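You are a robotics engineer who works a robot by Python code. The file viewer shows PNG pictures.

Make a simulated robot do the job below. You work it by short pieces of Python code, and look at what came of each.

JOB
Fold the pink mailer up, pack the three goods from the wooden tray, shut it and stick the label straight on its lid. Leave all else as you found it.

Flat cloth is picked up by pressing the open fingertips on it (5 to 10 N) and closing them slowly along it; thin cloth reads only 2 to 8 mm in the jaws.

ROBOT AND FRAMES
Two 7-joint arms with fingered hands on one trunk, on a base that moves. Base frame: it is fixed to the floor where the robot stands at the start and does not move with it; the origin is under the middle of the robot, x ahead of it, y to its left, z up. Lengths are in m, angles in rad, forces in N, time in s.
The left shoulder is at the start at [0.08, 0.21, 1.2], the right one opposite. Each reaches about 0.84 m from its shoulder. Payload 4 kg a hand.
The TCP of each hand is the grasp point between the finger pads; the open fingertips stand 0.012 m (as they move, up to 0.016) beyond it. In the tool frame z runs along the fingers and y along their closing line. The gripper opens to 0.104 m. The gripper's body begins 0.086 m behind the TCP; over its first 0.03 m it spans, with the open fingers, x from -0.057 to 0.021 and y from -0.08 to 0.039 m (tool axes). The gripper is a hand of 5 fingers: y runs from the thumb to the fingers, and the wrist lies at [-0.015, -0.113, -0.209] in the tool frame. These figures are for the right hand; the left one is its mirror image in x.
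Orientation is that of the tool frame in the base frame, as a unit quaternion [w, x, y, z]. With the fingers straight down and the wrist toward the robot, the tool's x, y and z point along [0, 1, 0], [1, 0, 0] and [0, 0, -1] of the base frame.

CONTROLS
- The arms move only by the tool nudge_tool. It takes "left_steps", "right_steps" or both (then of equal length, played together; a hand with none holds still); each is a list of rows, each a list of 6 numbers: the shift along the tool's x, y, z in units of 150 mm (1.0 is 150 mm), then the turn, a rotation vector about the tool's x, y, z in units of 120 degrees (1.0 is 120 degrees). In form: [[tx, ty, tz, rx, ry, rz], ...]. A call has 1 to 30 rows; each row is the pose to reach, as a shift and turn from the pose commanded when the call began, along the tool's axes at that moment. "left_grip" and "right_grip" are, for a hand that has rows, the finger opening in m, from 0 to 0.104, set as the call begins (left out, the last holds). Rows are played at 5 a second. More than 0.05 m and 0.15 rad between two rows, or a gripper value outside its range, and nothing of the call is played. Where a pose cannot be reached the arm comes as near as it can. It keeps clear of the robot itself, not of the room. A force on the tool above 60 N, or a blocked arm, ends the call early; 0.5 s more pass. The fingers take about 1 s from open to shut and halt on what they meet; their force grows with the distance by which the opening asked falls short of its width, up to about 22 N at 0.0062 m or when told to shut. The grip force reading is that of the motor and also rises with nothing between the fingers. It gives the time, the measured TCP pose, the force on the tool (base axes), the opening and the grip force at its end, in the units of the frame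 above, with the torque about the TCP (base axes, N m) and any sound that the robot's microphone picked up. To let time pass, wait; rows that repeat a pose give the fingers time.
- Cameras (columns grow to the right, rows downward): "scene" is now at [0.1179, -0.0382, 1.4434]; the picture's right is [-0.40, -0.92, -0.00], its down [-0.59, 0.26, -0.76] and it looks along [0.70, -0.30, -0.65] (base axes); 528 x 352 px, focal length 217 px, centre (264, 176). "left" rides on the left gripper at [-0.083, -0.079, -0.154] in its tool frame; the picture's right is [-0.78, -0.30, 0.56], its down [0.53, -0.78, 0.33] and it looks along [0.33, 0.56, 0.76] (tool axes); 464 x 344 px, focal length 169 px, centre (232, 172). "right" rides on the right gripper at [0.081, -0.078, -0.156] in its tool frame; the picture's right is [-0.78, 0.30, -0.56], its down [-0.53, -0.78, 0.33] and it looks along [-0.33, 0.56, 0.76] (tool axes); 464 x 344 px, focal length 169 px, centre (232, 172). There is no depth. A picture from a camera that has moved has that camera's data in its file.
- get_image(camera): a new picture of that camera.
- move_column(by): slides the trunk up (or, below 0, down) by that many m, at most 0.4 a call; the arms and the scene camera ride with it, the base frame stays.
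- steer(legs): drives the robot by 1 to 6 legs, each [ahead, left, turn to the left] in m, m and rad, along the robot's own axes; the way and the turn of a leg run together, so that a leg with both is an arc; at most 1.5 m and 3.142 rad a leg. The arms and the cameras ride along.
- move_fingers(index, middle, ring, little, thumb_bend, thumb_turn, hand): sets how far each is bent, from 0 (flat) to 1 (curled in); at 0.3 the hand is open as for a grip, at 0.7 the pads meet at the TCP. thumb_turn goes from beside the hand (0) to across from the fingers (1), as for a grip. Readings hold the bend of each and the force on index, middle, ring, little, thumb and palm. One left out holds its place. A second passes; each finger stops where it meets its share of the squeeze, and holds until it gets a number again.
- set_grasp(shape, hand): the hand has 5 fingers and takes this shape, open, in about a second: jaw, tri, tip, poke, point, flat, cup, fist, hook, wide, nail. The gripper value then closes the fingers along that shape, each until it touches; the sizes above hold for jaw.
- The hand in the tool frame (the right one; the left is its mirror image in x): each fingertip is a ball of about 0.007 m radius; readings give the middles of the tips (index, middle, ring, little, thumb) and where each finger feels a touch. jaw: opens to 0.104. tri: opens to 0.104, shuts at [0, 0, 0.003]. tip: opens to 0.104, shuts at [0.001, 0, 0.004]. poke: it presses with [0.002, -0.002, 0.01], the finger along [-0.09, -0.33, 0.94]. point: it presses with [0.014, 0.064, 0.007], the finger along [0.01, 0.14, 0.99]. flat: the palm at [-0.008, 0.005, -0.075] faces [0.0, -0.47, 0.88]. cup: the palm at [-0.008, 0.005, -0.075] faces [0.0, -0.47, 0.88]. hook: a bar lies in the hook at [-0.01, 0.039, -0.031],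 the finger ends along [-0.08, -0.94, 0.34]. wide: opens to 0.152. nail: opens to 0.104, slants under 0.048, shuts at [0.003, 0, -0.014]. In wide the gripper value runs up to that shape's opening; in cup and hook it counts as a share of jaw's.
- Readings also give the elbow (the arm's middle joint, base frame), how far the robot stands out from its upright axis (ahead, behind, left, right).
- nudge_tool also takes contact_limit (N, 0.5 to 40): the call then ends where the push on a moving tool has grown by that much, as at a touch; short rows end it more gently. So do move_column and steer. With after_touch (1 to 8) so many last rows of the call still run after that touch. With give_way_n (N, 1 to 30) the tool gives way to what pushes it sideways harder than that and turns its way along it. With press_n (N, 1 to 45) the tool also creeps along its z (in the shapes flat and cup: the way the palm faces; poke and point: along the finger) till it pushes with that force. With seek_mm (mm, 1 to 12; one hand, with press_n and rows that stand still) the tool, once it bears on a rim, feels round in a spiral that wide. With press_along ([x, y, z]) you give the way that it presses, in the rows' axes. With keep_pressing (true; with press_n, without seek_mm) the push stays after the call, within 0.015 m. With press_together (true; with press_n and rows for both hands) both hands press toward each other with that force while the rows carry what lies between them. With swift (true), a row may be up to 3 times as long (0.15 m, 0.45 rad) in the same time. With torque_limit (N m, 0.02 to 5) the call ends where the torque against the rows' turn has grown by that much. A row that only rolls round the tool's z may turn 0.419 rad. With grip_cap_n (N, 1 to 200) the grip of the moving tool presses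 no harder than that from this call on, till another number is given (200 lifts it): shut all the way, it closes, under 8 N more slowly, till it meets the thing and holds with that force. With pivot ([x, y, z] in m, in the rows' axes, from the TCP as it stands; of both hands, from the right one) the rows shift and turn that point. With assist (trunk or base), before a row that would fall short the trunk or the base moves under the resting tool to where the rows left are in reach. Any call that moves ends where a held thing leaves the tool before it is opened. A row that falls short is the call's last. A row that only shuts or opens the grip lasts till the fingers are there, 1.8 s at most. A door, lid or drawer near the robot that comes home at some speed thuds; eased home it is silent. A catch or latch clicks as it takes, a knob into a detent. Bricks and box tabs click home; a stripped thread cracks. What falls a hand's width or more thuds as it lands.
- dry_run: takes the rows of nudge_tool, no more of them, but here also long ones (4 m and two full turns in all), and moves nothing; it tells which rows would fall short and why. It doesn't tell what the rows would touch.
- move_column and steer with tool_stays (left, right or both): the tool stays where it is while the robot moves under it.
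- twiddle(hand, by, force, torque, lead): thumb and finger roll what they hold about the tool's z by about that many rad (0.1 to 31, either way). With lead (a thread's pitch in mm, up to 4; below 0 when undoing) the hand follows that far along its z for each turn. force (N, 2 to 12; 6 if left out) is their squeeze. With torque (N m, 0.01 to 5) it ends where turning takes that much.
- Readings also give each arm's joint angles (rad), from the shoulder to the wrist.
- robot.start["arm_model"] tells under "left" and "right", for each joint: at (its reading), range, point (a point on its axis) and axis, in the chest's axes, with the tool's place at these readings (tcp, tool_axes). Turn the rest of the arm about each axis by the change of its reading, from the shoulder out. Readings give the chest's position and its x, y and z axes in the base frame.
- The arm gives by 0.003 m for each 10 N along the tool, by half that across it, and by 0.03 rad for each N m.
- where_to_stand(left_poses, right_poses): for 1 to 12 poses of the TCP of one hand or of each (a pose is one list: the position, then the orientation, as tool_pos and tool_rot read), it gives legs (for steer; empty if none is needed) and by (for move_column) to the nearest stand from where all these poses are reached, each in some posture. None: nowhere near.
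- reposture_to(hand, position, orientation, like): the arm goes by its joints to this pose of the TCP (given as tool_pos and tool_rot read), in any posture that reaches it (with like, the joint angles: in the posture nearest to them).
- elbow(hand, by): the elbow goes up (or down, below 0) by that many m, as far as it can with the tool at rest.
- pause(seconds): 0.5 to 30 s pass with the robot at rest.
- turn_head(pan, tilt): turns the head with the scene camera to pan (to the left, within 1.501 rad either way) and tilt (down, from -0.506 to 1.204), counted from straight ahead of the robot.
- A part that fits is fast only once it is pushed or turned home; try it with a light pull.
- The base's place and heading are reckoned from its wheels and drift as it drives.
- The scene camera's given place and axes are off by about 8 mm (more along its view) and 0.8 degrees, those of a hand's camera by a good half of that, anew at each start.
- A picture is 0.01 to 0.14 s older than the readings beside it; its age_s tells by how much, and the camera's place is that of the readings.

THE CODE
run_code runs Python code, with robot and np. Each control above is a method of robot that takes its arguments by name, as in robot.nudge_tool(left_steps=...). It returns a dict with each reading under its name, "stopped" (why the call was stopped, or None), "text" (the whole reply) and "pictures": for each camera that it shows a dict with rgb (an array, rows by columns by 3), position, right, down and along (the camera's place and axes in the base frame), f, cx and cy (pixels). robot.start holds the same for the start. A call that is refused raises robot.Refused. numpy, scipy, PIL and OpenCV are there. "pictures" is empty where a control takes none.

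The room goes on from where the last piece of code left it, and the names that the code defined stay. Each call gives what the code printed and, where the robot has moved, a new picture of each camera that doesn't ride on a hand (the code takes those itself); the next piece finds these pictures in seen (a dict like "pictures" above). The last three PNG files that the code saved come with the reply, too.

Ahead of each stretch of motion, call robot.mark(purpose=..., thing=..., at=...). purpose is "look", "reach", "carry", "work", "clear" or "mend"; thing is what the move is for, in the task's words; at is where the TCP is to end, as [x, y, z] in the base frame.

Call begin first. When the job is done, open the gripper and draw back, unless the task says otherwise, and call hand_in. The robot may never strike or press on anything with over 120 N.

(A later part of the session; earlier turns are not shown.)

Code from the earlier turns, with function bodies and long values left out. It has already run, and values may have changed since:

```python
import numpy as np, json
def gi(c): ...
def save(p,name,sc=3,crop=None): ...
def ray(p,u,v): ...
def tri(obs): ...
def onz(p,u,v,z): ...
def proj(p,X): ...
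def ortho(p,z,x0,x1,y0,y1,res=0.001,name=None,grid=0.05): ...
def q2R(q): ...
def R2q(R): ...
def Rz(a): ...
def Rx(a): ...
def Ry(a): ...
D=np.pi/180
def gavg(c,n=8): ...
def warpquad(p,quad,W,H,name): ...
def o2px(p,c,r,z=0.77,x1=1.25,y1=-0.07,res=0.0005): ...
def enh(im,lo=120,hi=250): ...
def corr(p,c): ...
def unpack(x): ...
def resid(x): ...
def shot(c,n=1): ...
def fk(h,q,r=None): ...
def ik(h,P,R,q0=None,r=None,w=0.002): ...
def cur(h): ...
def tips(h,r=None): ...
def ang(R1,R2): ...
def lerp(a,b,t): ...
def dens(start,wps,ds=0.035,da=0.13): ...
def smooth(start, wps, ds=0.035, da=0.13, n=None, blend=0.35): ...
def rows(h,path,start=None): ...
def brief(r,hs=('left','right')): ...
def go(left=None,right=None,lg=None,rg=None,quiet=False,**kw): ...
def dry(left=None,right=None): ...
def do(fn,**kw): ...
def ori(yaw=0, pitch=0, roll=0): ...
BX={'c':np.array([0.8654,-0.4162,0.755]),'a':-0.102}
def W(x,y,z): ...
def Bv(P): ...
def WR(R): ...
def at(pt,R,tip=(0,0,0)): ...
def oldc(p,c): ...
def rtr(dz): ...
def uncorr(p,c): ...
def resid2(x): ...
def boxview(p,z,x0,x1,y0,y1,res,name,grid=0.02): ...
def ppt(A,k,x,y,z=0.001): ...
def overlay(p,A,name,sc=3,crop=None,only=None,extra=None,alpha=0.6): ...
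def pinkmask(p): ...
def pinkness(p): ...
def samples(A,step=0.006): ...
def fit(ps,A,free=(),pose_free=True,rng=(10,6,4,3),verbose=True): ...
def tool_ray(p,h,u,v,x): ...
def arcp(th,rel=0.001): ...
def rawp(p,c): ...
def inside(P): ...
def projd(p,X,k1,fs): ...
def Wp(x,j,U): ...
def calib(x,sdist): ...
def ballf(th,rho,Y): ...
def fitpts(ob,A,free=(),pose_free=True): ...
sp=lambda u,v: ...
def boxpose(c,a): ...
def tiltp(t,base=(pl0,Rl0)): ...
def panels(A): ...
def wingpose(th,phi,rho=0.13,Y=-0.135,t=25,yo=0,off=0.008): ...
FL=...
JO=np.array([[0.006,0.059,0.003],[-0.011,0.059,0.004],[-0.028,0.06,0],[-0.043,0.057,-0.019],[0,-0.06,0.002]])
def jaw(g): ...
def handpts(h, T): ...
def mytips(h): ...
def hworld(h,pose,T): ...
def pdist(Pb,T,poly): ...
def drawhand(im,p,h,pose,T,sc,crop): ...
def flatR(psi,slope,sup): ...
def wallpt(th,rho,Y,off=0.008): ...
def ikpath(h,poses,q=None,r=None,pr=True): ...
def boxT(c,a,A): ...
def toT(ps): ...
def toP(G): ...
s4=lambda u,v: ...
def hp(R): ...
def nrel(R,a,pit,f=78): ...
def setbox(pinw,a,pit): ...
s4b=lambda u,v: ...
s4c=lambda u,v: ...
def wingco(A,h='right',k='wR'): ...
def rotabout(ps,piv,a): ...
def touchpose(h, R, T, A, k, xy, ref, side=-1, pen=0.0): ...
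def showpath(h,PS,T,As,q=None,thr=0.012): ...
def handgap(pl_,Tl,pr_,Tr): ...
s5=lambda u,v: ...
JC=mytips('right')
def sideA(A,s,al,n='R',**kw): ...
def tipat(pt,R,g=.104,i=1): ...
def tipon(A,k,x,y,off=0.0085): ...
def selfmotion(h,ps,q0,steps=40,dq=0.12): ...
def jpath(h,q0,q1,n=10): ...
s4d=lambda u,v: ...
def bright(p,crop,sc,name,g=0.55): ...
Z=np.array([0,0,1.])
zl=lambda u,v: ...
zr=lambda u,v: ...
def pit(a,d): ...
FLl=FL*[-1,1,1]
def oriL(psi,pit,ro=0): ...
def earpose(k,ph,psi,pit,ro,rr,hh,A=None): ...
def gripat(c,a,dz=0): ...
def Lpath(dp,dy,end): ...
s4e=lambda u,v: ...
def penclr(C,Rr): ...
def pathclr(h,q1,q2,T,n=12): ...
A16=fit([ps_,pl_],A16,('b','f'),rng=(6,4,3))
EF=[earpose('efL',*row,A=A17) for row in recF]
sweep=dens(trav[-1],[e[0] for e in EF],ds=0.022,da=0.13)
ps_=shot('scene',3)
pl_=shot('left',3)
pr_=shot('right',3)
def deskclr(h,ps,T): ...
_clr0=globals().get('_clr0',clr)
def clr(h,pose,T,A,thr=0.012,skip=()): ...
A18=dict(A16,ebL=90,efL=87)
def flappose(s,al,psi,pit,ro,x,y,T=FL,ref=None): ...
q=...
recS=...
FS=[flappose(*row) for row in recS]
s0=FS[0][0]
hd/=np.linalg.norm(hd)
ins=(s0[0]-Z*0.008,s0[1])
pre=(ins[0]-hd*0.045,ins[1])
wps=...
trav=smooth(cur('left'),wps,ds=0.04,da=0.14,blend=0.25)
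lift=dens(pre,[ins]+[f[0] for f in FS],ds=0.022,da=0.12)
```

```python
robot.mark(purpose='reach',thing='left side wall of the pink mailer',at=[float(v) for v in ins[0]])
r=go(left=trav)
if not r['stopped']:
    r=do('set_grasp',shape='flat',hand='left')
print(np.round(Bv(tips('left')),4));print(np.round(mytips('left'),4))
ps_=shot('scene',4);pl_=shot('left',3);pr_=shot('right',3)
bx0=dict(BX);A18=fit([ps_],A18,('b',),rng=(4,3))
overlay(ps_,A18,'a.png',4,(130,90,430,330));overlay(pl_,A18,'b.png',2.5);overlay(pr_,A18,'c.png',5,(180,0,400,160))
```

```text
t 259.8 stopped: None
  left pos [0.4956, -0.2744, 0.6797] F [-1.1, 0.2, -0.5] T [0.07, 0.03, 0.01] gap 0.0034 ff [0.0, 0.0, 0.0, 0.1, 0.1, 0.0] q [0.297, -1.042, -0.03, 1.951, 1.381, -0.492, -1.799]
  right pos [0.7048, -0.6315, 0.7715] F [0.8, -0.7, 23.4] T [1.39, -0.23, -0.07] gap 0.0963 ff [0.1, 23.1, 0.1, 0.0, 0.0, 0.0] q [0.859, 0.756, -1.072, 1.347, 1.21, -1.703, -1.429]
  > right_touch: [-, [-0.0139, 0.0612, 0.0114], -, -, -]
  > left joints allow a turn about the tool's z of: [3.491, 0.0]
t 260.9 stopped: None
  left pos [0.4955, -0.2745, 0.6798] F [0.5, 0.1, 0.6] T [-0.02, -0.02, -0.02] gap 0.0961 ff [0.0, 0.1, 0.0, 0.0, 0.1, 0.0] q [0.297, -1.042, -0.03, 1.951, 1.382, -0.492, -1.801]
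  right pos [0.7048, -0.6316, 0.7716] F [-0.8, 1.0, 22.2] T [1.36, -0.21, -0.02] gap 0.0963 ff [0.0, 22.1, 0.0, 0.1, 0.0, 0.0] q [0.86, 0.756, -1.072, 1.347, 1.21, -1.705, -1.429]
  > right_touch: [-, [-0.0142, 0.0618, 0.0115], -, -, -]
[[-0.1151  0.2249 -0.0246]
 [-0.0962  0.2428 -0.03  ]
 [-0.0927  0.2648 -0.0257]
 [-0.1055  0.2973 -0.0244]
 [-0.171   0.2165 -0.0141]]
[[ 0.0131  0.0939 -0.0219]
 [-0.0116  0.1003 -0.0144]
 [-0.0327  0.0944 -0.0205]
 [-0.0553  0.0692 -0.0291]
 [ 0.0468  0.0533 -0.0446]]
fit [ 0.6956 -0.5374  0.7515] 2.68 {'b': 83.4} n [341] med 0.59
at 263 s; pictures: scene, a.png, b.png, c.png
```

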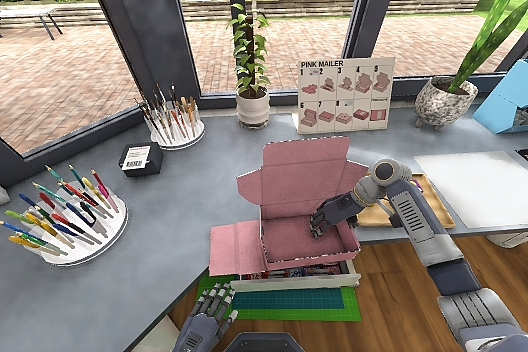

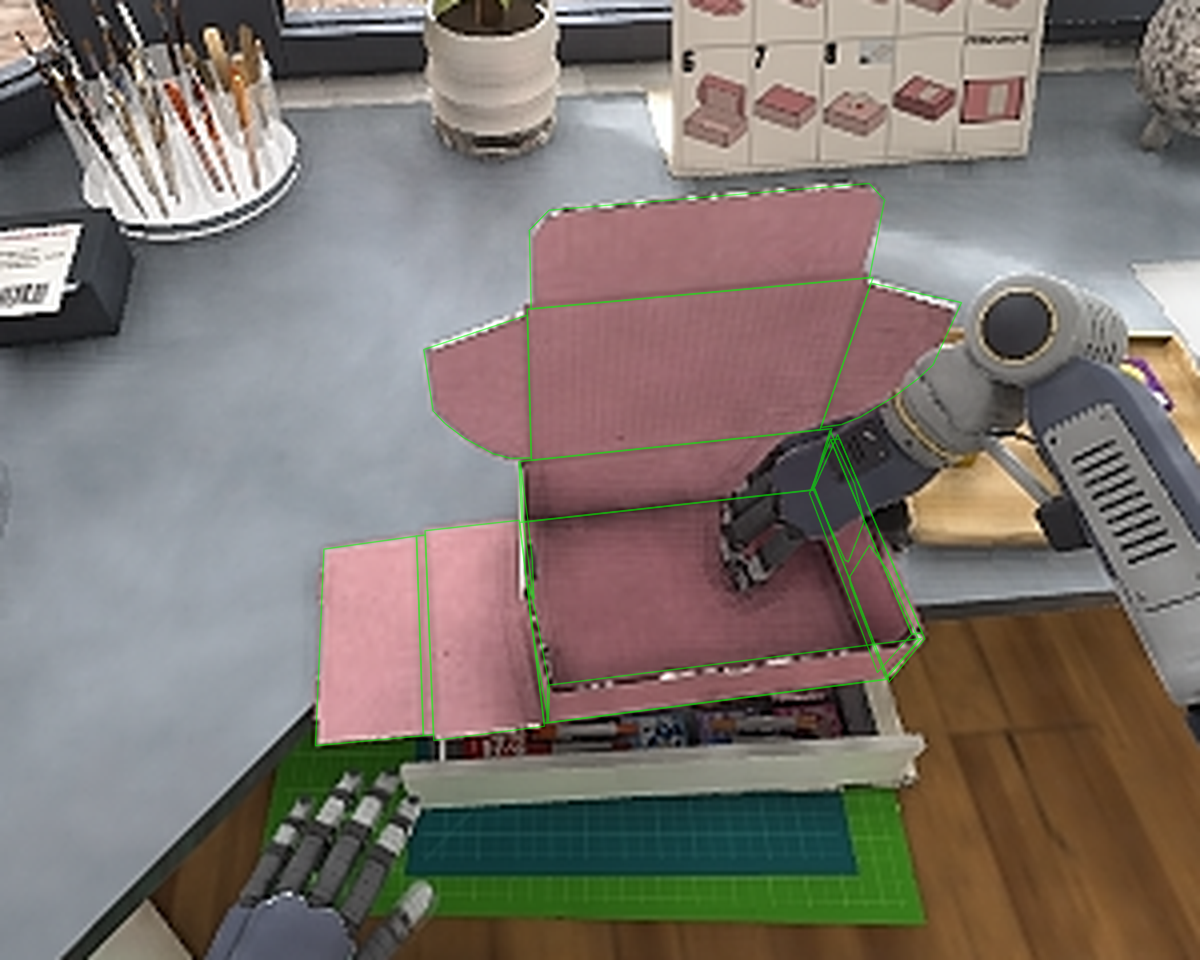

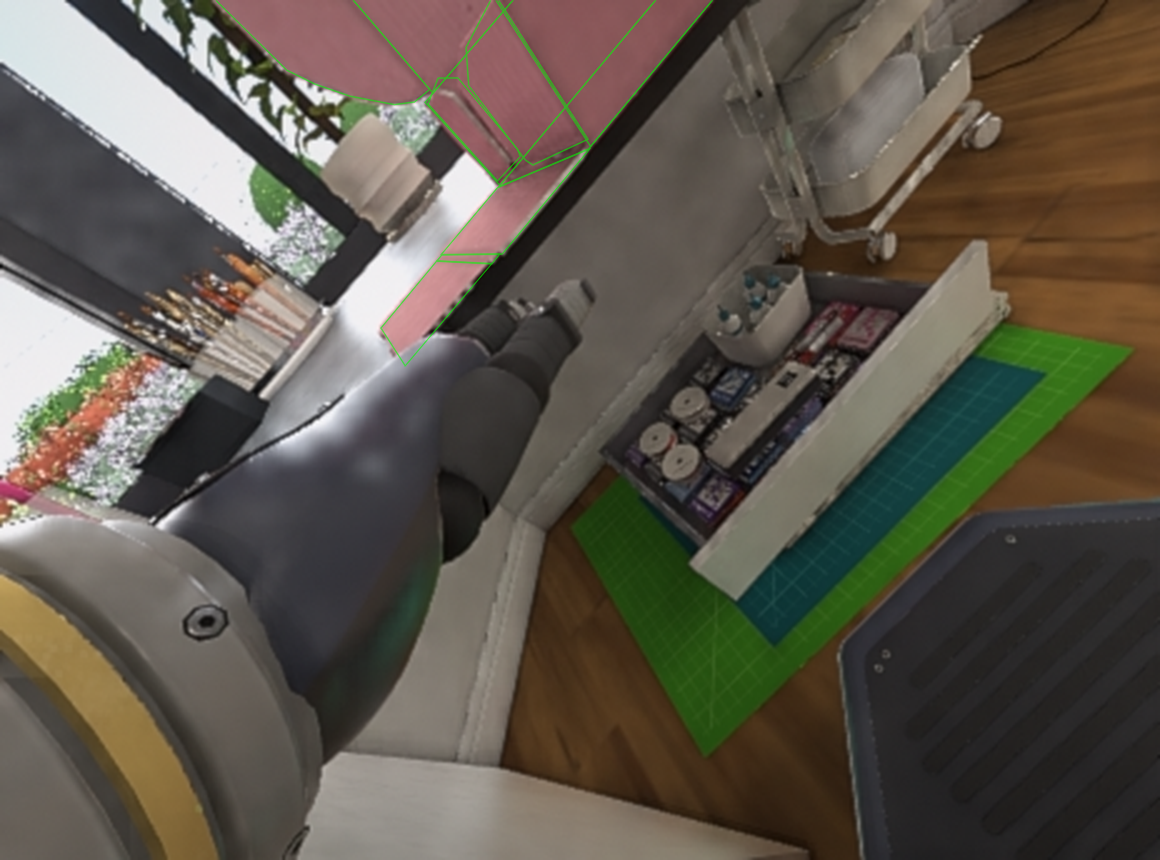

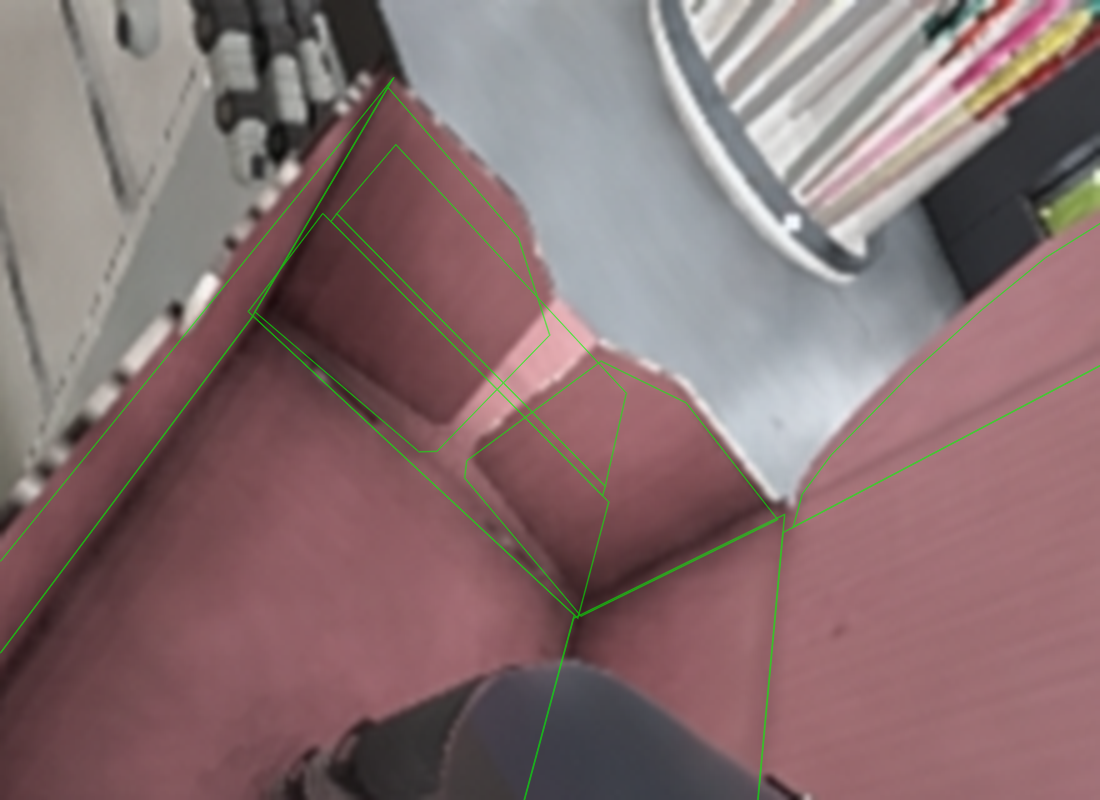

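```python
BX['c']=np.array([0.6945,-0.5388,0.7515]);BX['a']=2.85*D;Xb,Yb=Rz(BX['a'])[:,0],Rz(BX['a'])[:,1]
TF=mytips('left')
FS=[flappose(*row,T=TF) for row in recS];s0=FS[0][0];ins=(s0[0]-Z*0.007,s0[1])
lift=dens(cur('left'),[ins]+[f[0] for f in FS],ds=0.024,da=0.13);print(len(lift),clr('left',ins,TF,A18,0.03))
robot.mark(purpose='work',thing='left side wall of the pink mailer',at=[float(v) for v in lift[-1][0]])
r=go(left=lift)
print(np.round(Bv(tips('left')),4))
ps_=shot('scene',4);pl_=shot('left',3);pr_=shot('right',3);Ax=FS[-1][1]
overlay(ps_,Ax,'a.png',4,(130,90,430,330));overlay(pl_,Ax,'b.png',2.5);overlay(pr_,Ax,'c.png',5,(180,0,400,160))
```

```text
16 {'sL': ('i7', 19), 'pL': ('i7', 19), 'iL': ('r5', 5), 'desk': ('l8', 15)}
t 268.0 stopped: None
  left pos [0.6573, -0.3278, 0.8251] F [0.0, -0.2, 0.2] T [-0.02, -0.03, 0.01] gap 0.0003 ff [0.0, 0.5, 0.0, 0.0, 0.0, 0.0] q [-0.276, 0.089, 0.588, 1.747, 1.18, -1.792, -1.386]
  right pos [0.7049, -0.6316, 0.7717] F [-0.4, -2.0, 24.1] T [1.49, -0.22, 0.08] gap 0.0963 ff [0.1, 24.0, 0.0, 0.1, 0.1, 0.1] q [0.86, 0.756, -1.07, 1.347, 1.213, -1.707, -1.431]
  > left_touch: [-, [0.0063, 0.1171, -0.0238], -, -, -]
  > right_touch: [-, [-0.0146, 0.0617, 0.0126], -, -, -]
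  > left joints allow a turn about the tool's z of: [0.349, -2.618]
[[-0.0357  0.1427  0.1438]
 [-0.0125  0.1326  0.1515]
 [ 0.0096  0.1431  0.1447]
 [ 0.0297  0.1701  0.1395]
 [-0.0666  0.187   0.1427]]
at 271 s; pictures: scene, a.png, b.png, c.png
```

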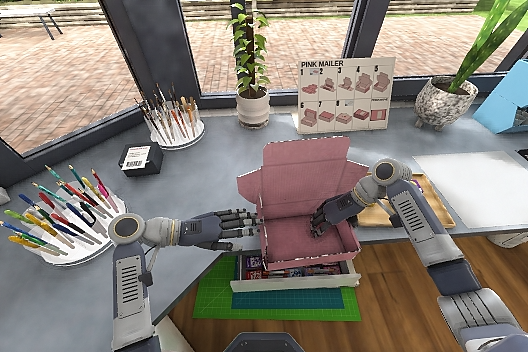

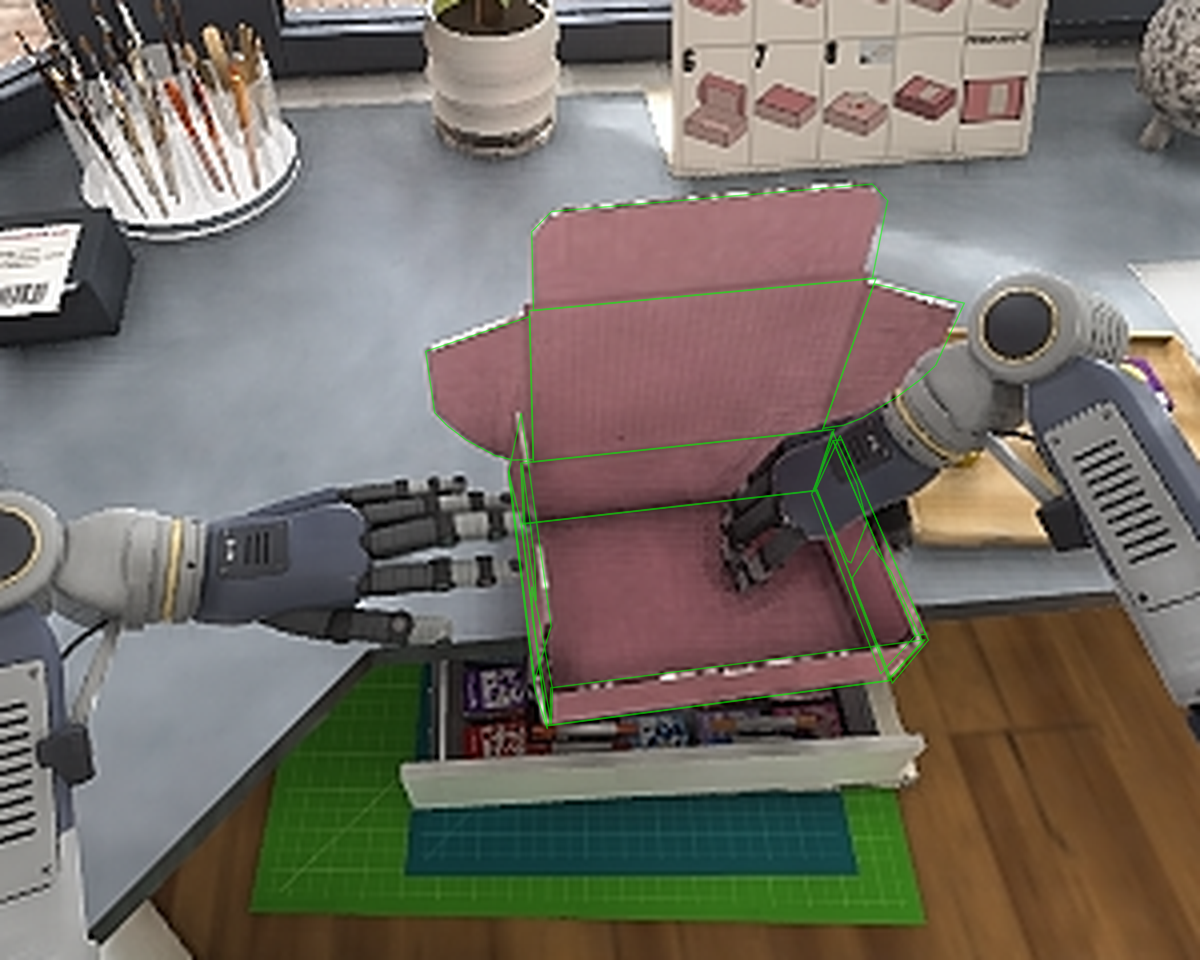

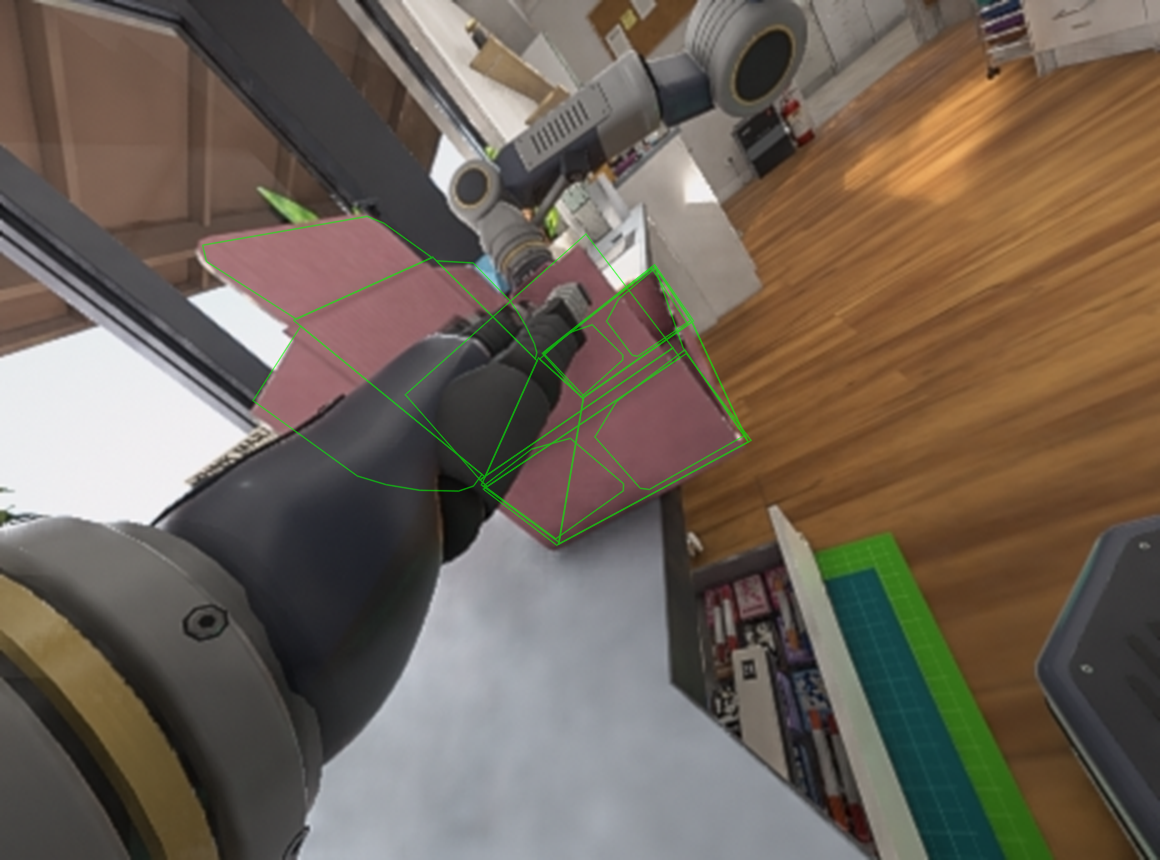

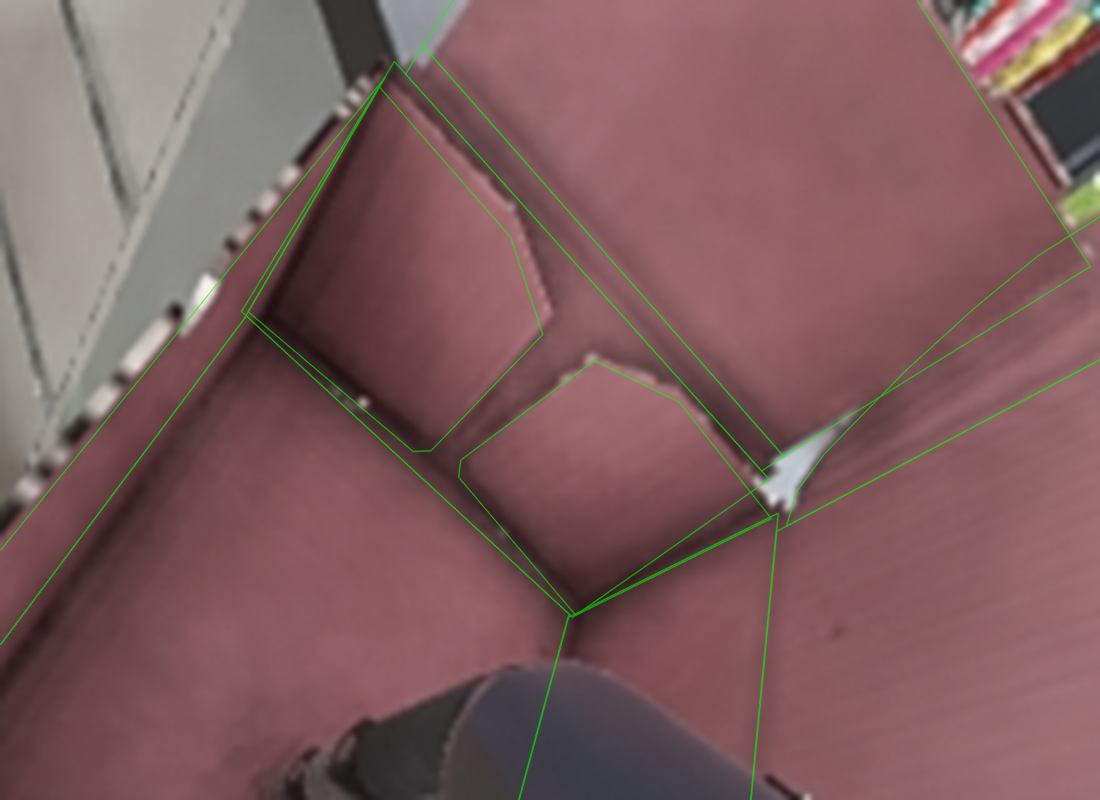

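```python
r=do('set_grasp',shape='jaw',hand='left');print(np.round(Bv(tips('left')),4));print(np.round(mytips('left'),4))
J5=jaw(0.05);J5l=J5*[-1,1,1]
def foldpose(s,al,rho,pit,T=J5l,x=0.0,psi=90):
    A=sideA(A18,s,al,'L');return at(tipon(A,'iL',x,0.2075+rho),oriL(psi,pit,0),T[1]),A
recI=[(70,11,0.045,34),(79,13,0.058,36),(85,22,0.058,35),(86,40,0.056,31),(86,58,0.054,25),(86,76,0.052,18),(86,94,0.050,10)]
FI=[foldpose(*row) for row in recI]
showpath('left',[f[0] for f in FI],J5,[f[1] for f in FI],thr=0.012);print(handgap(FI[-1][0],J5,cur('right'),JO))
ps_=shot('scene',4);save(ps_,'a.png',4,(130,90,430,330))
```

```text
t 273.4 stopped: None
  left pos [0.6583, -0.329, 0.8245] F [0.5, 0.5, 3.3] T [-0.17, -0.05, 0.04] gap 0.098 ff [0.0, 3.4, 0.1, 0.1, 0.1, 0.0] q [-0.274, 0.087, 0.592, 1.745, 1.189, -1.792, -1.391]
  right pos [0.7052, -0.6317, 0.7715] F [-0.9, -0.4, 23.4] T [1.39, -0.2, 0.02] gap 0.0963 ff [0.0, 22.9, 0.0, 0.0, 0.0, 0.0] q [0.86, 0.756, -1.07, 1.347, 1.211, -1.707, -1.429]
  > left_touch: [-, [0.0141, 0.0687, 0.0091], -, -, -]
  > right_touch: [-, [-0.0143, 0.0621, 0.0112], -, -, -]
[[-0.0289  0.1574  0.1037]
 [-0.0122  0.1548  0.1064]
 [ 0.0049  0.1586  0.1075]
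 [ 0.0207  0.1726  0.1239]
 [-0.0365  0.2546  0.0423]]
[[ 0.006   0.0618  0.0021]
 [-0.0106  0.0662  0.0017]
 [-0.0279  0.0643 -0.0007]
 [-0.0444  0.0617 -0.0216]
 [ 0.0085 -0.0534  0.0031]]
[-0.011  0.196  0.108] [-0.27  0.22  0.57  1.72  1.19 -1.86 -1.31] 0.0 {'iL': ('m6', -5)}
[-0.011  0.174  0.126] [-0.31  0.23  0.55  1.74  1.21 -1.81 -1.25] 0.0 {'iL': ('m7', 0)}
[-0.011  0.15   0.127] [-0.37  0.23  0.52  1.75  1.17 -1.74 -1.22] 0.0 {'iL': ('m8', 0)}
[-0.011  0.131  0.121] [-0.41  0.25  0.48  1.76  1.08 -1.7  -1.18] 0.0 {'iL': ('m8', 0)}
[-0.011  0.118  0.112] [-0.44  0.28  0.43  1.76  0.96 -1.69 -1.12] 0.0 {'iL': ('m8', 1)}
[-0.011  0.11   0.101] [-0.47  0.32  0.37  1.76  0.82 -1.7  -1.07] 0.0 {'sL': ('t8', 8), 'pL': ('t8', 8), 'iL': ('m8', 0)}
[-0.011  0.107  0.089] [-0.5   0.36  0.31  1.74  0.67 -1.74 -1.02] 0.0 {'sL': ('t8', 2), 'pL': ('t8', 2), 'iL': ('m8', 0)}
('m7', 'm4', 93)
at 275 s; pictures: scene, a.png
```

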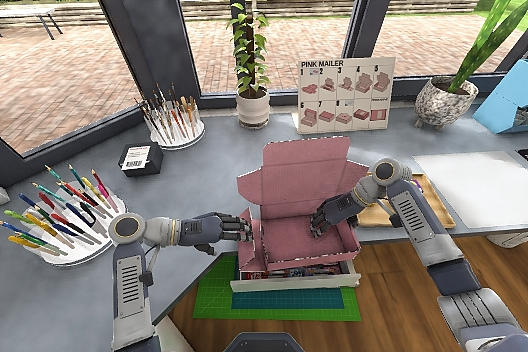

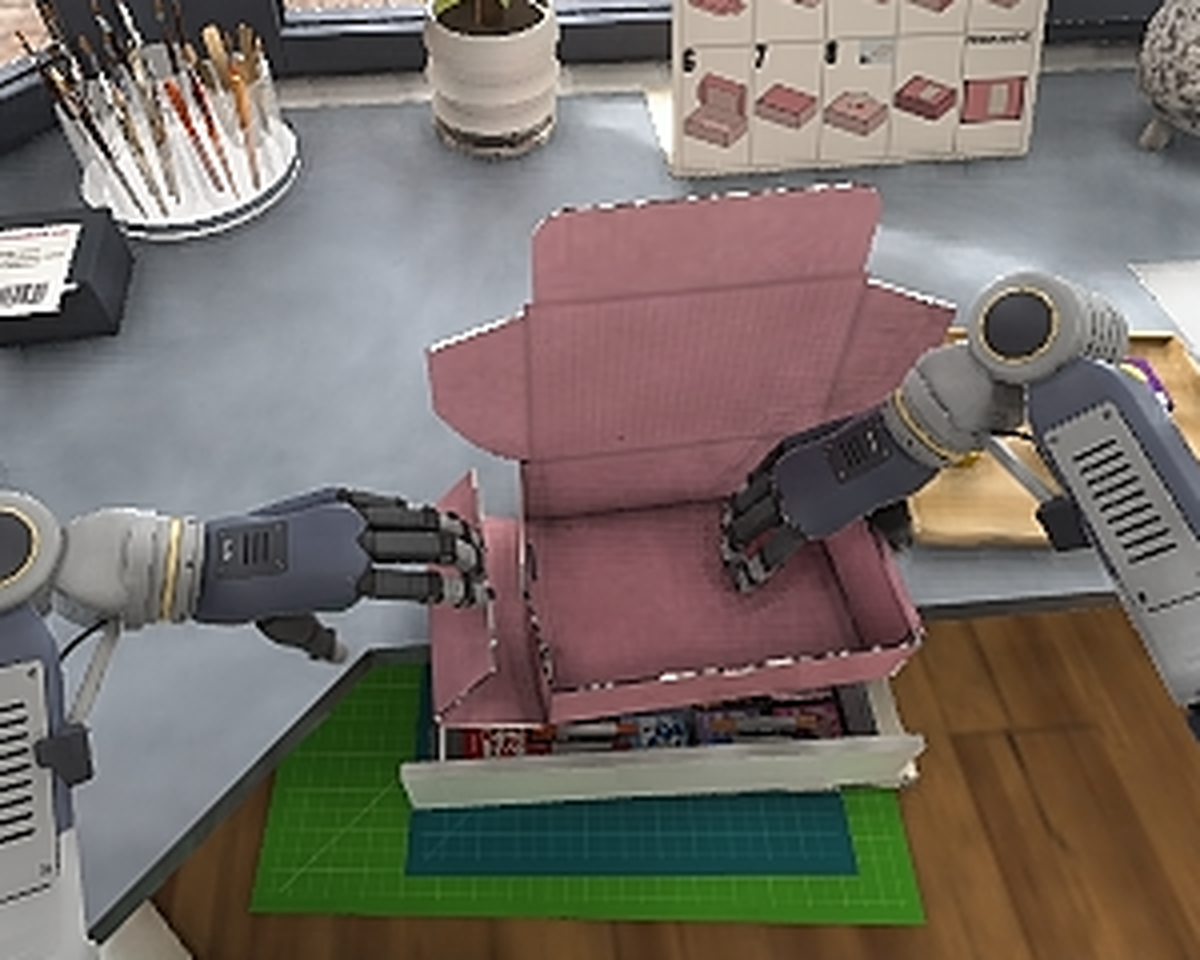

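```python
s4f=lambda u,v:np.array([130+u/4,90+v/4])
pl_=shot('left',3);pr_=shot('right',3)
A=sideA(A18,35,85,'L')
ob=[(ps_,'iL',(-0.0745,0.281),s4f(494,672)),(ps_,'iL',(0.0745,0.281),s4f(473,470)),(ps_,'sL',(-0.081,0.2005),s4f(437,725))]
A19=fitpts(ob,A,('sL','pL','iL'),pose_free=False)
overlay(pl_,A19,'b.png',2.5);overlay(pr_,A19,'c.png',5,(180,0,400,160));print(wingco(A19,'left','iL'))
```

```text
fitpts [ 0.6945 -0.5388  0.7515] 2.85 {'sL': 22.4, 'pL': 35.6, 'iL': 66.3} [-0.2  0.5  0.3 -0.4  1.   0.9]
[[-0.0289  0.2865 -0.0032]
 [-0.0122  0.2902 -0.0025]
 [ 0.0049  0.2889 -0.0063]
 [ 0.0207  0.2946 -0.0272]
 [-0.0365  0.1809 -0.0489]]
at 278 s; pictures: b.png, c.png
```

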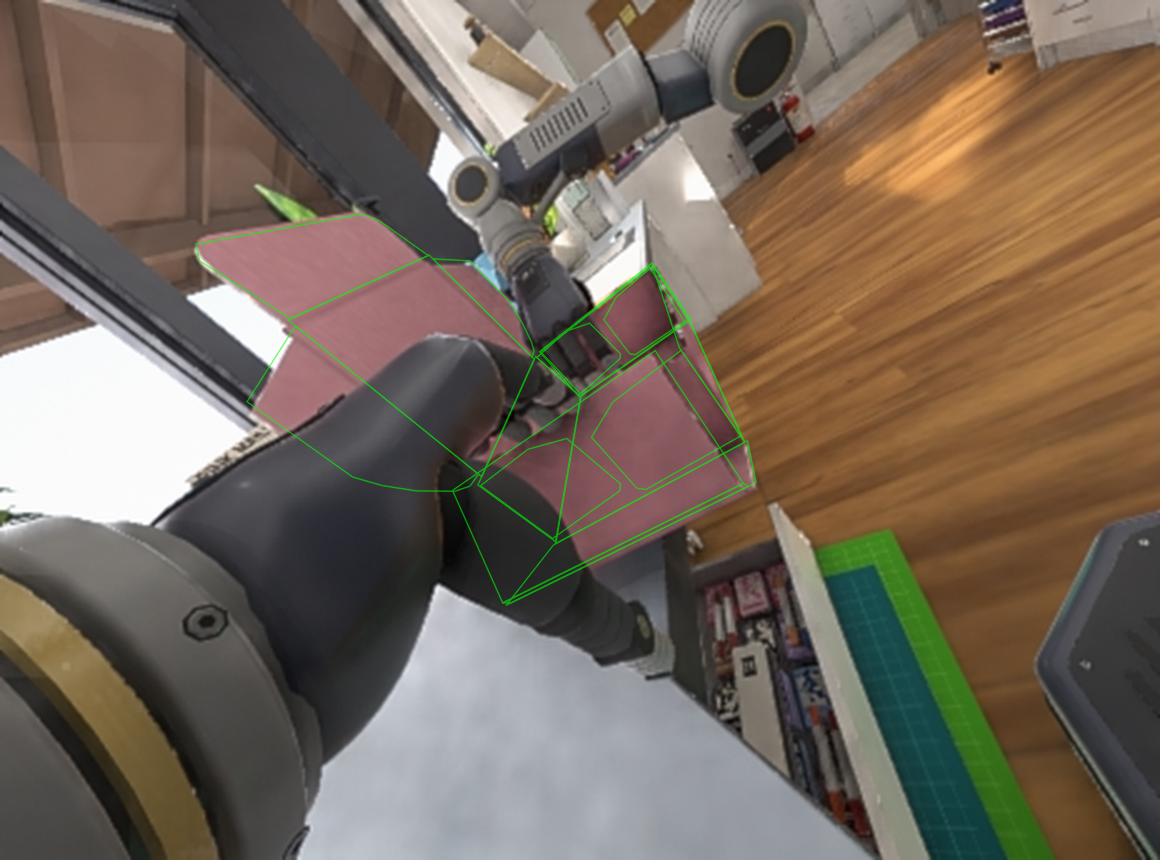

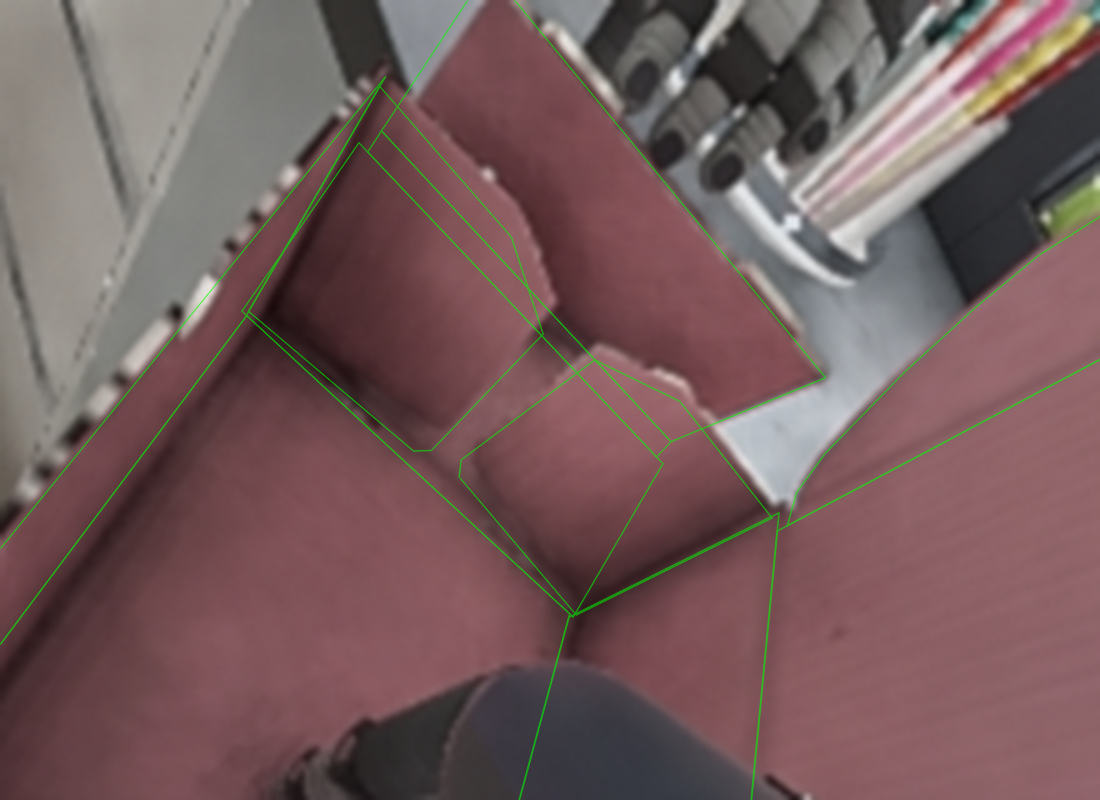

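```python
path=[at((-0.016,0.222,0.086),oriL(88,32)),at((-0.013,0.24,0.096),oriL(89,34)),at((-0.011,0.255,0.097),oriL(90,36)),at((-0.011,0.26,0.092),oriL(90,37))]
robot.mark(purpose='mend',thing='left inner wall of the pink mailer',at=[float(v) for v in path[-1][0]])
r=go(left=path,lg=0.05);print(np.round(Bv(tips('left')),4));print(np.round(mytips('left'),4))
ps_=shot('scene',4);pl_=shot('left',3);pr_=shot('right',3)
Ax=sideA(A18,32,48,'L');overlay(ps_,Ax,'a.png',4,(130,90,430,330));overlay(pl_,Ax,'b.png',2.5);overlay(pr_,Ax,'c.png',5,(180,0,400,160))
```

```text
t 279.6 stopped: None
  left pos [0.673, -0.2799, 0.8428] F [-0.4, 0.1, -0.7] T [0.04, 0.0, -0.03] gap 0.0594 ff [0.1, 0.1, 0.0, 0.0, 0.0, 0.1] q [0.058, 0.227, 0.449, 1.606, 1.255, -2.012, -1.435]
  right pos [0.705, -0.6316, 0.7713] F [-1.4, -0.5, 21.5] T [1.36, -0.22, 0.07] gap 0.0962 ff [0.1, 22.5, 0.0, 0.0, 0.1, 0.1] q [0.859, 0.756, -1.072, 1.347, 1.211, -1.707, -1.431]
  > right_touch: [-, [-0.0145, 0.062, 0.0106], -, -, -]
  > left joints allow a turn about the tool's z of: [0.0, -2.618]
[[-0.0148  0.2336  0.1057]
 [ 0.0026  0.2127  0.1204]
 [ 0.0194  0.2279  0.1137]
 [ 0.0349  0.2329  0.1256]
 [-0.009   0.2804  0.0726]]
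[[ 0.0062  0.0295  0.0038]
 [-0.0111  0.0551  0.0042]
 [-0.0279  0.0389  0.0005]
 [-0.0434  0.0419 -0.0121]
 [ 0.0003 -0.0278  0.0029]]
at 282 s; pictures: scene, a.png, b.png, c.png
```

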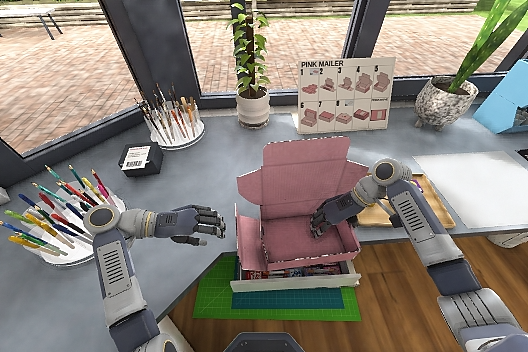

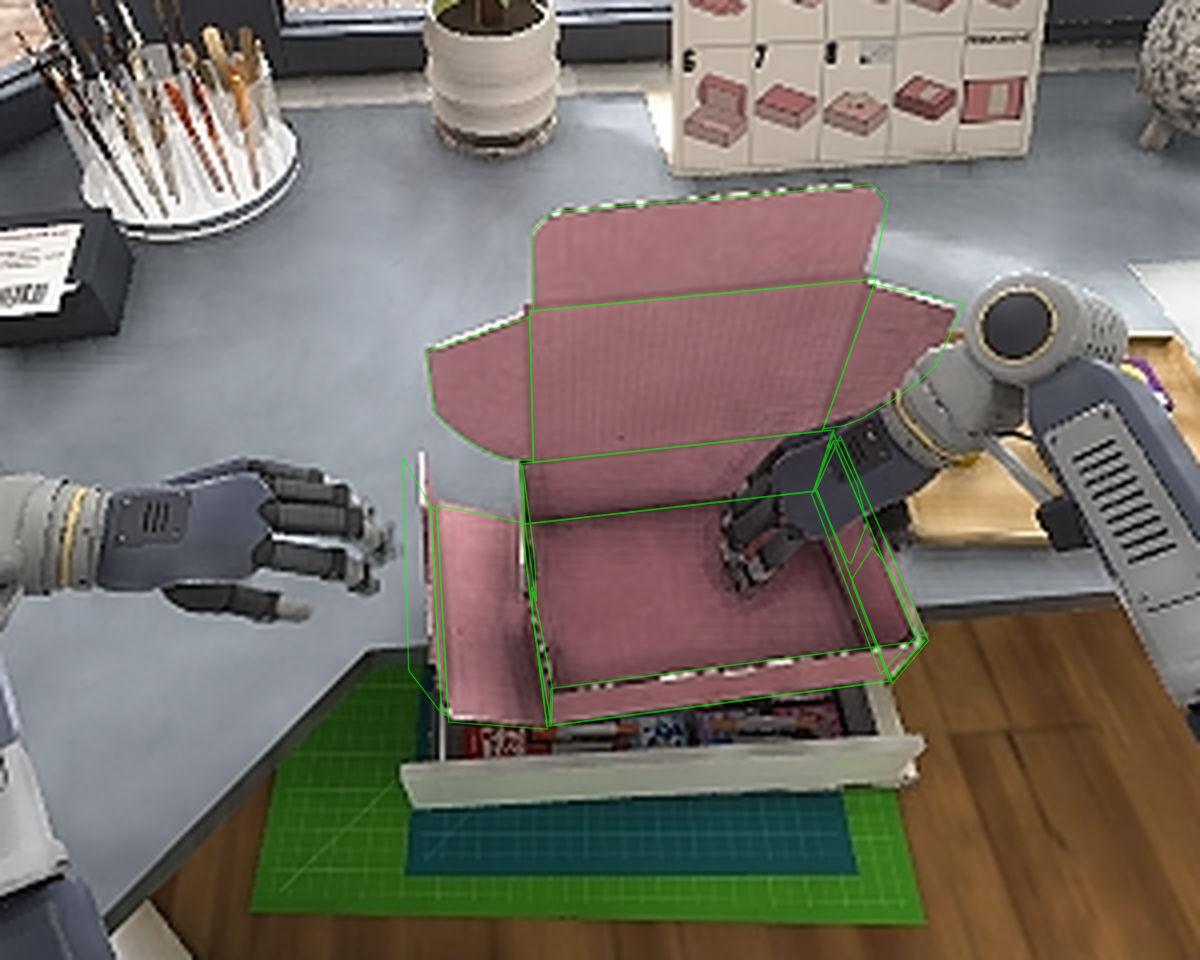

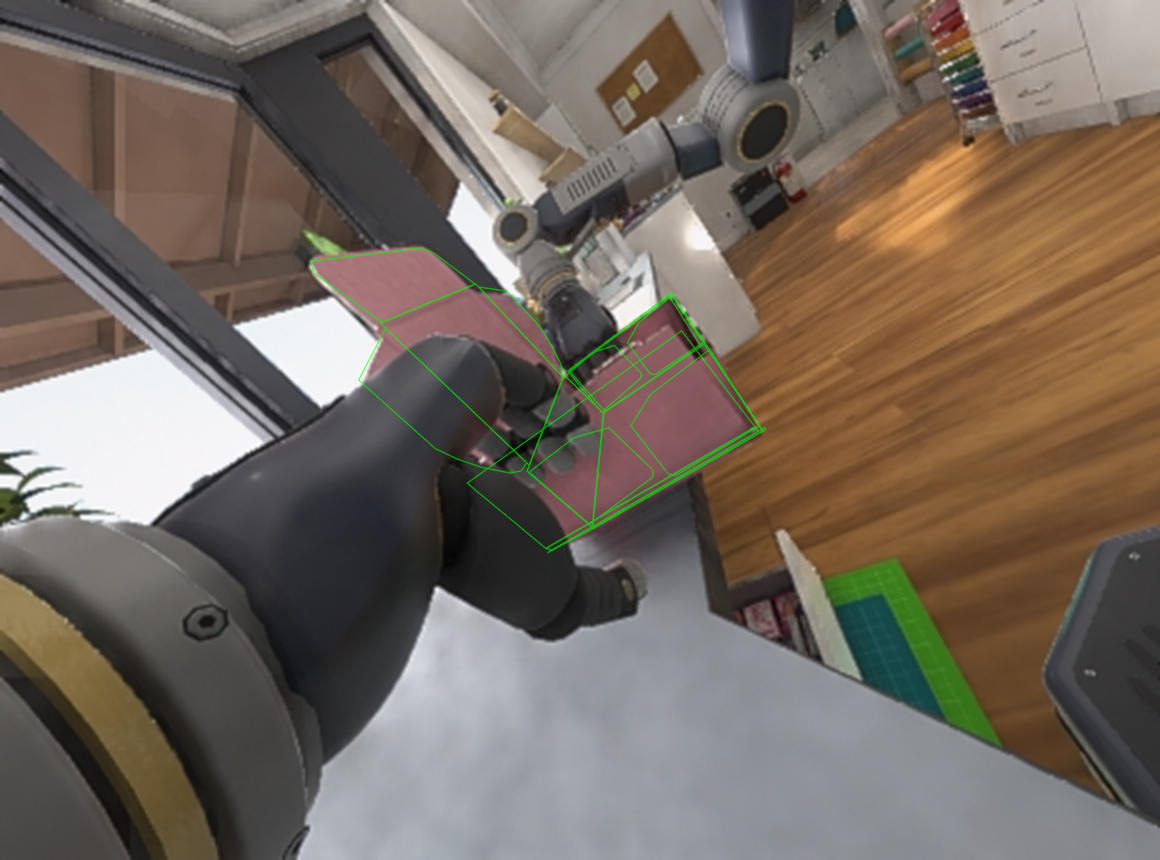

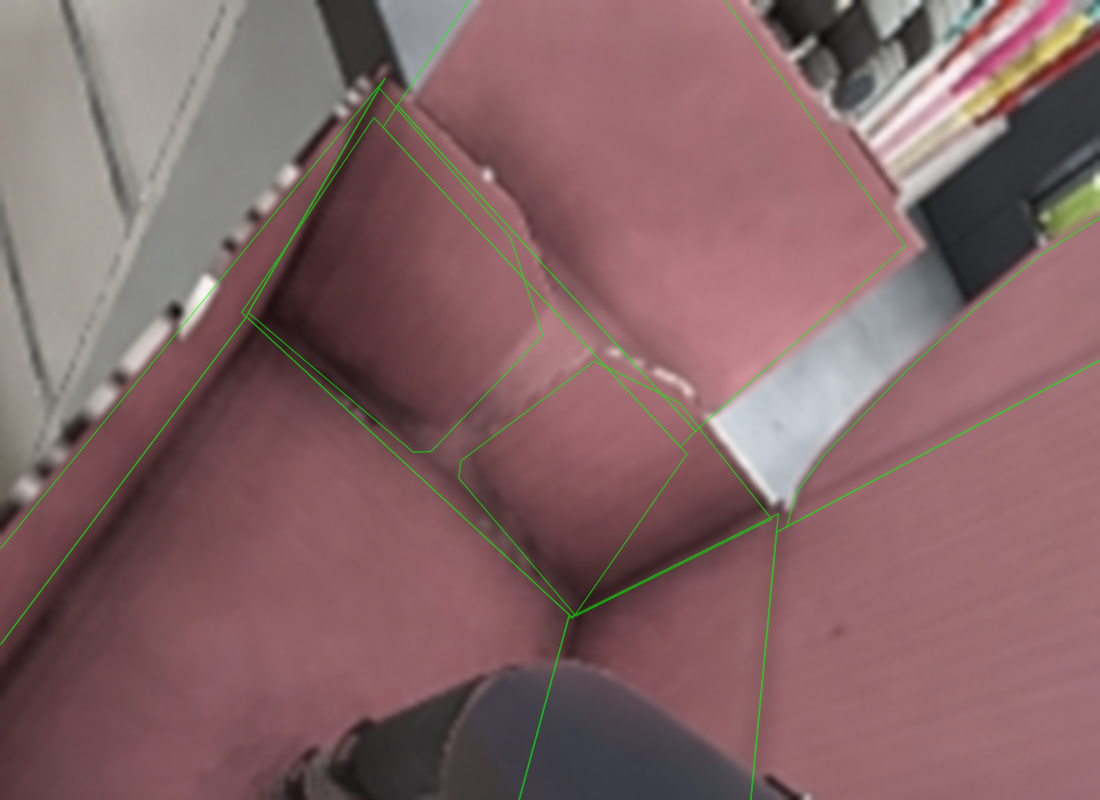

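```python
r=do('pause',seconds=0.5);print(np.round(mytips('left'),4))
ob=[(ps_,'iL',(-0.0745,0.281),s4f(433,662)),(ps_,'iL',(0.0745,0.281),s4f(422,453)),(ps_,'sL',(-0.081,0.2005),s4f(449,717)),(pr_,'iL',(0.0745,0.281),np.array([180+920/5,248/5])),(pl_,'iL',(-0.0745,0.281),np.array([668,323])/2.5)]
A19=fitpts(ob,sideA(A18,33,55,'L'),('sL','iL'),pose_free=False)
```

```text
t 284.7 stopped: None
  left pos [0.673, -0.28, 0.8428] F [-0.2, -0.4, -0.2] T [0.0, 0.0, 0.01] gap 0.0502 ff [0.0, 0.0, 0.0, 0.0, 0.1, 0.1] q [0.056, 0.227, 0.45, 1.607, 1.253, -2.011, -1.435]
  right pos [0.705, -0.6317, 0.7715] F [-2.2, -0.4, 23.3] T [1.37, -0.22, 0.06] gap 0.0965 ff [0.1, 23.2, 0.1, 0.1, 0.0, 0.0] q [0.86, 0.757, -1.07, 1.347, 1.211, -1.707, -1.431]
  > left_mean force: [-0.06, -0.01, -0.1]
  > right_mean force: [-1.2, -1.13, 23.04]
  > right_touch: [-, [-0.014, 0.0629, 0.0109], -, -, -]
[[ 0.0062  0.0322  0.0038]
 [-0.0108  0.0324  0.0039]
 [-0.0264  0.0322  0.    ]
 [-0.042   0.0344 -0.0113]
 [ 0.0001 -0.0329  0.0026]]
fitpts [ 0.6945 -0.5388  0.7515] 2.85 {'sL': 34.6, 'iL': 26.2} [-0.6  0.7 -0.3 -0.1  0.6  0.8  0.4  0.9  2.2 -2. ]
at 285 s; pictures: scene
```

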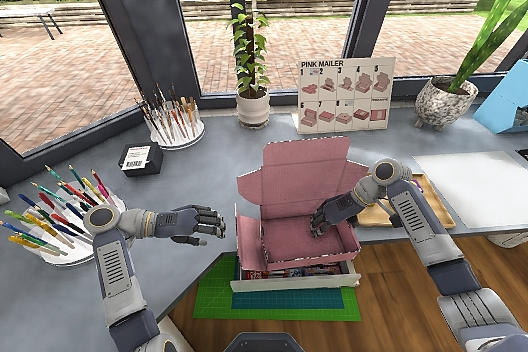

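```python
J5=mytips('left');J5l=J5*[-1,1,1]
recI=[(35,54,0.057,37),(48,64,0.055,34),(62,69,0.053,29),(75,73,0.051,23),(84,80,0.0495,17),(86,94,0.048,10),(86,108,0.0465,6)]
FI=[foldpose(*row,T=J5l) for row in recI]
path=dens(cur('left'),[f[0] for f in FI],ds=0.018,da=0.12);print(len(path))
showpath('left',[f[0] for f in FI],J5,[f[1] for f in FI],thr=0.008)
robot.mark(purpose='work',thing='left inner wall of the pink mailer',at=[float(v) for v in path[-1][0]])
r=go(left=path);print(np.round(Bv(tips('left')),4))
ps_=shot('scene',4);pl_=shot('left',3);pr_=shot('right',3)
Ax=FI[-1][1];overlay(ps_,Ax,'a.png',4,(130,90,430,330));overlay(pl_,Ax,'b.png',2.5);overlay(pr_,Ax,'c.png',5,(180,0,400,160))
```

```text
14
[-0.011  0.228  0.092] [-0.02  0.19  0.41  1.64  1.27 -1.9  -1.41] 0.0 {'iL': ('m7', -1)}
[-0.011  0.193  0.104] [-0.1   0.19  0.36  1.71  1.22 -1.81 -1.31] 0.0 {'iL': ('m8', 0)}
[-0.011  0.161  0.109] [-0.17  0.22  0.29  1.76  1.12 -1.74 -1.21] 0.0 {'iL': ('m8', 0)}
[-0.011  0.134  0.107] [-0.24  0.26  0.22  1.77  0.98 -1.7  -1.11] 0.0 {'iL': ('m8', 1)}
[-0.011  0.115  0.099] [-0.3   0.31  0.16  1.76  0.85 -1.68 -1.04] 0.0 {'iL': ('m8', 0)}
[-0.011  0.109  0.089] [-0.33  0.35  0.11  1.74  0.73 -1.7  -0.98] 0.0 {'sL': ('t8', 4), 'pL': ('t8', 4), 'iL': ('m8', 0)}
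[-0.011  0.109  0.079] [-0.34  0.36  0.08  1.72  0.66 -1.71 -0.96] 0.0 {'sL': ('t8', 5), 'pL': ('t8', 5), 'iL': ('m8', 1)}
t 288.3 stopped: None
  left pos [0.6793, -0.4283, 0.8323] F [0.0, -0.7, 1.2] T [-0.01, -0.03, 0.03] gap 0.0506 ff [0.0, 2.1, 0.0, 0.1, 0.0, 0.0] q [-0.328, 0.358, 0.072, 1.733, 0.668, -1.714, -0.96]
  right pos [0.7052, -0.632, 0.7715] F [-0.3, -0.5, 23.3] T [1.47, -0.23, 0.05] gap 0.0965 ff [0.0, 23.4, 0.0, 0.0, 0.0, 0.1] q [0.86, 0.756, -1.07, 1.347, 1.211, -1.707, -1.431]
  > left_touch: [-, [0.0086, 0.0306, 0.0116], -, -, -]
  > right_touch: [-, [-0.0139, 0.0618, 0.0109], -, -, -]
  > left joints allow a turn about the tool's z of: [2.793, -4.538]
[[-0.0159  0.0787  0.0804]
 [ 0.0012  0.0794  0.0817]
 [ 0.0167  0.0791  0.0843]
 [ 0.0322  0.078   0.0958]
 [-0.0097  0.1436  0.0747]]
at 291 s; pictures: scene, a.png, b.png, c.png
```

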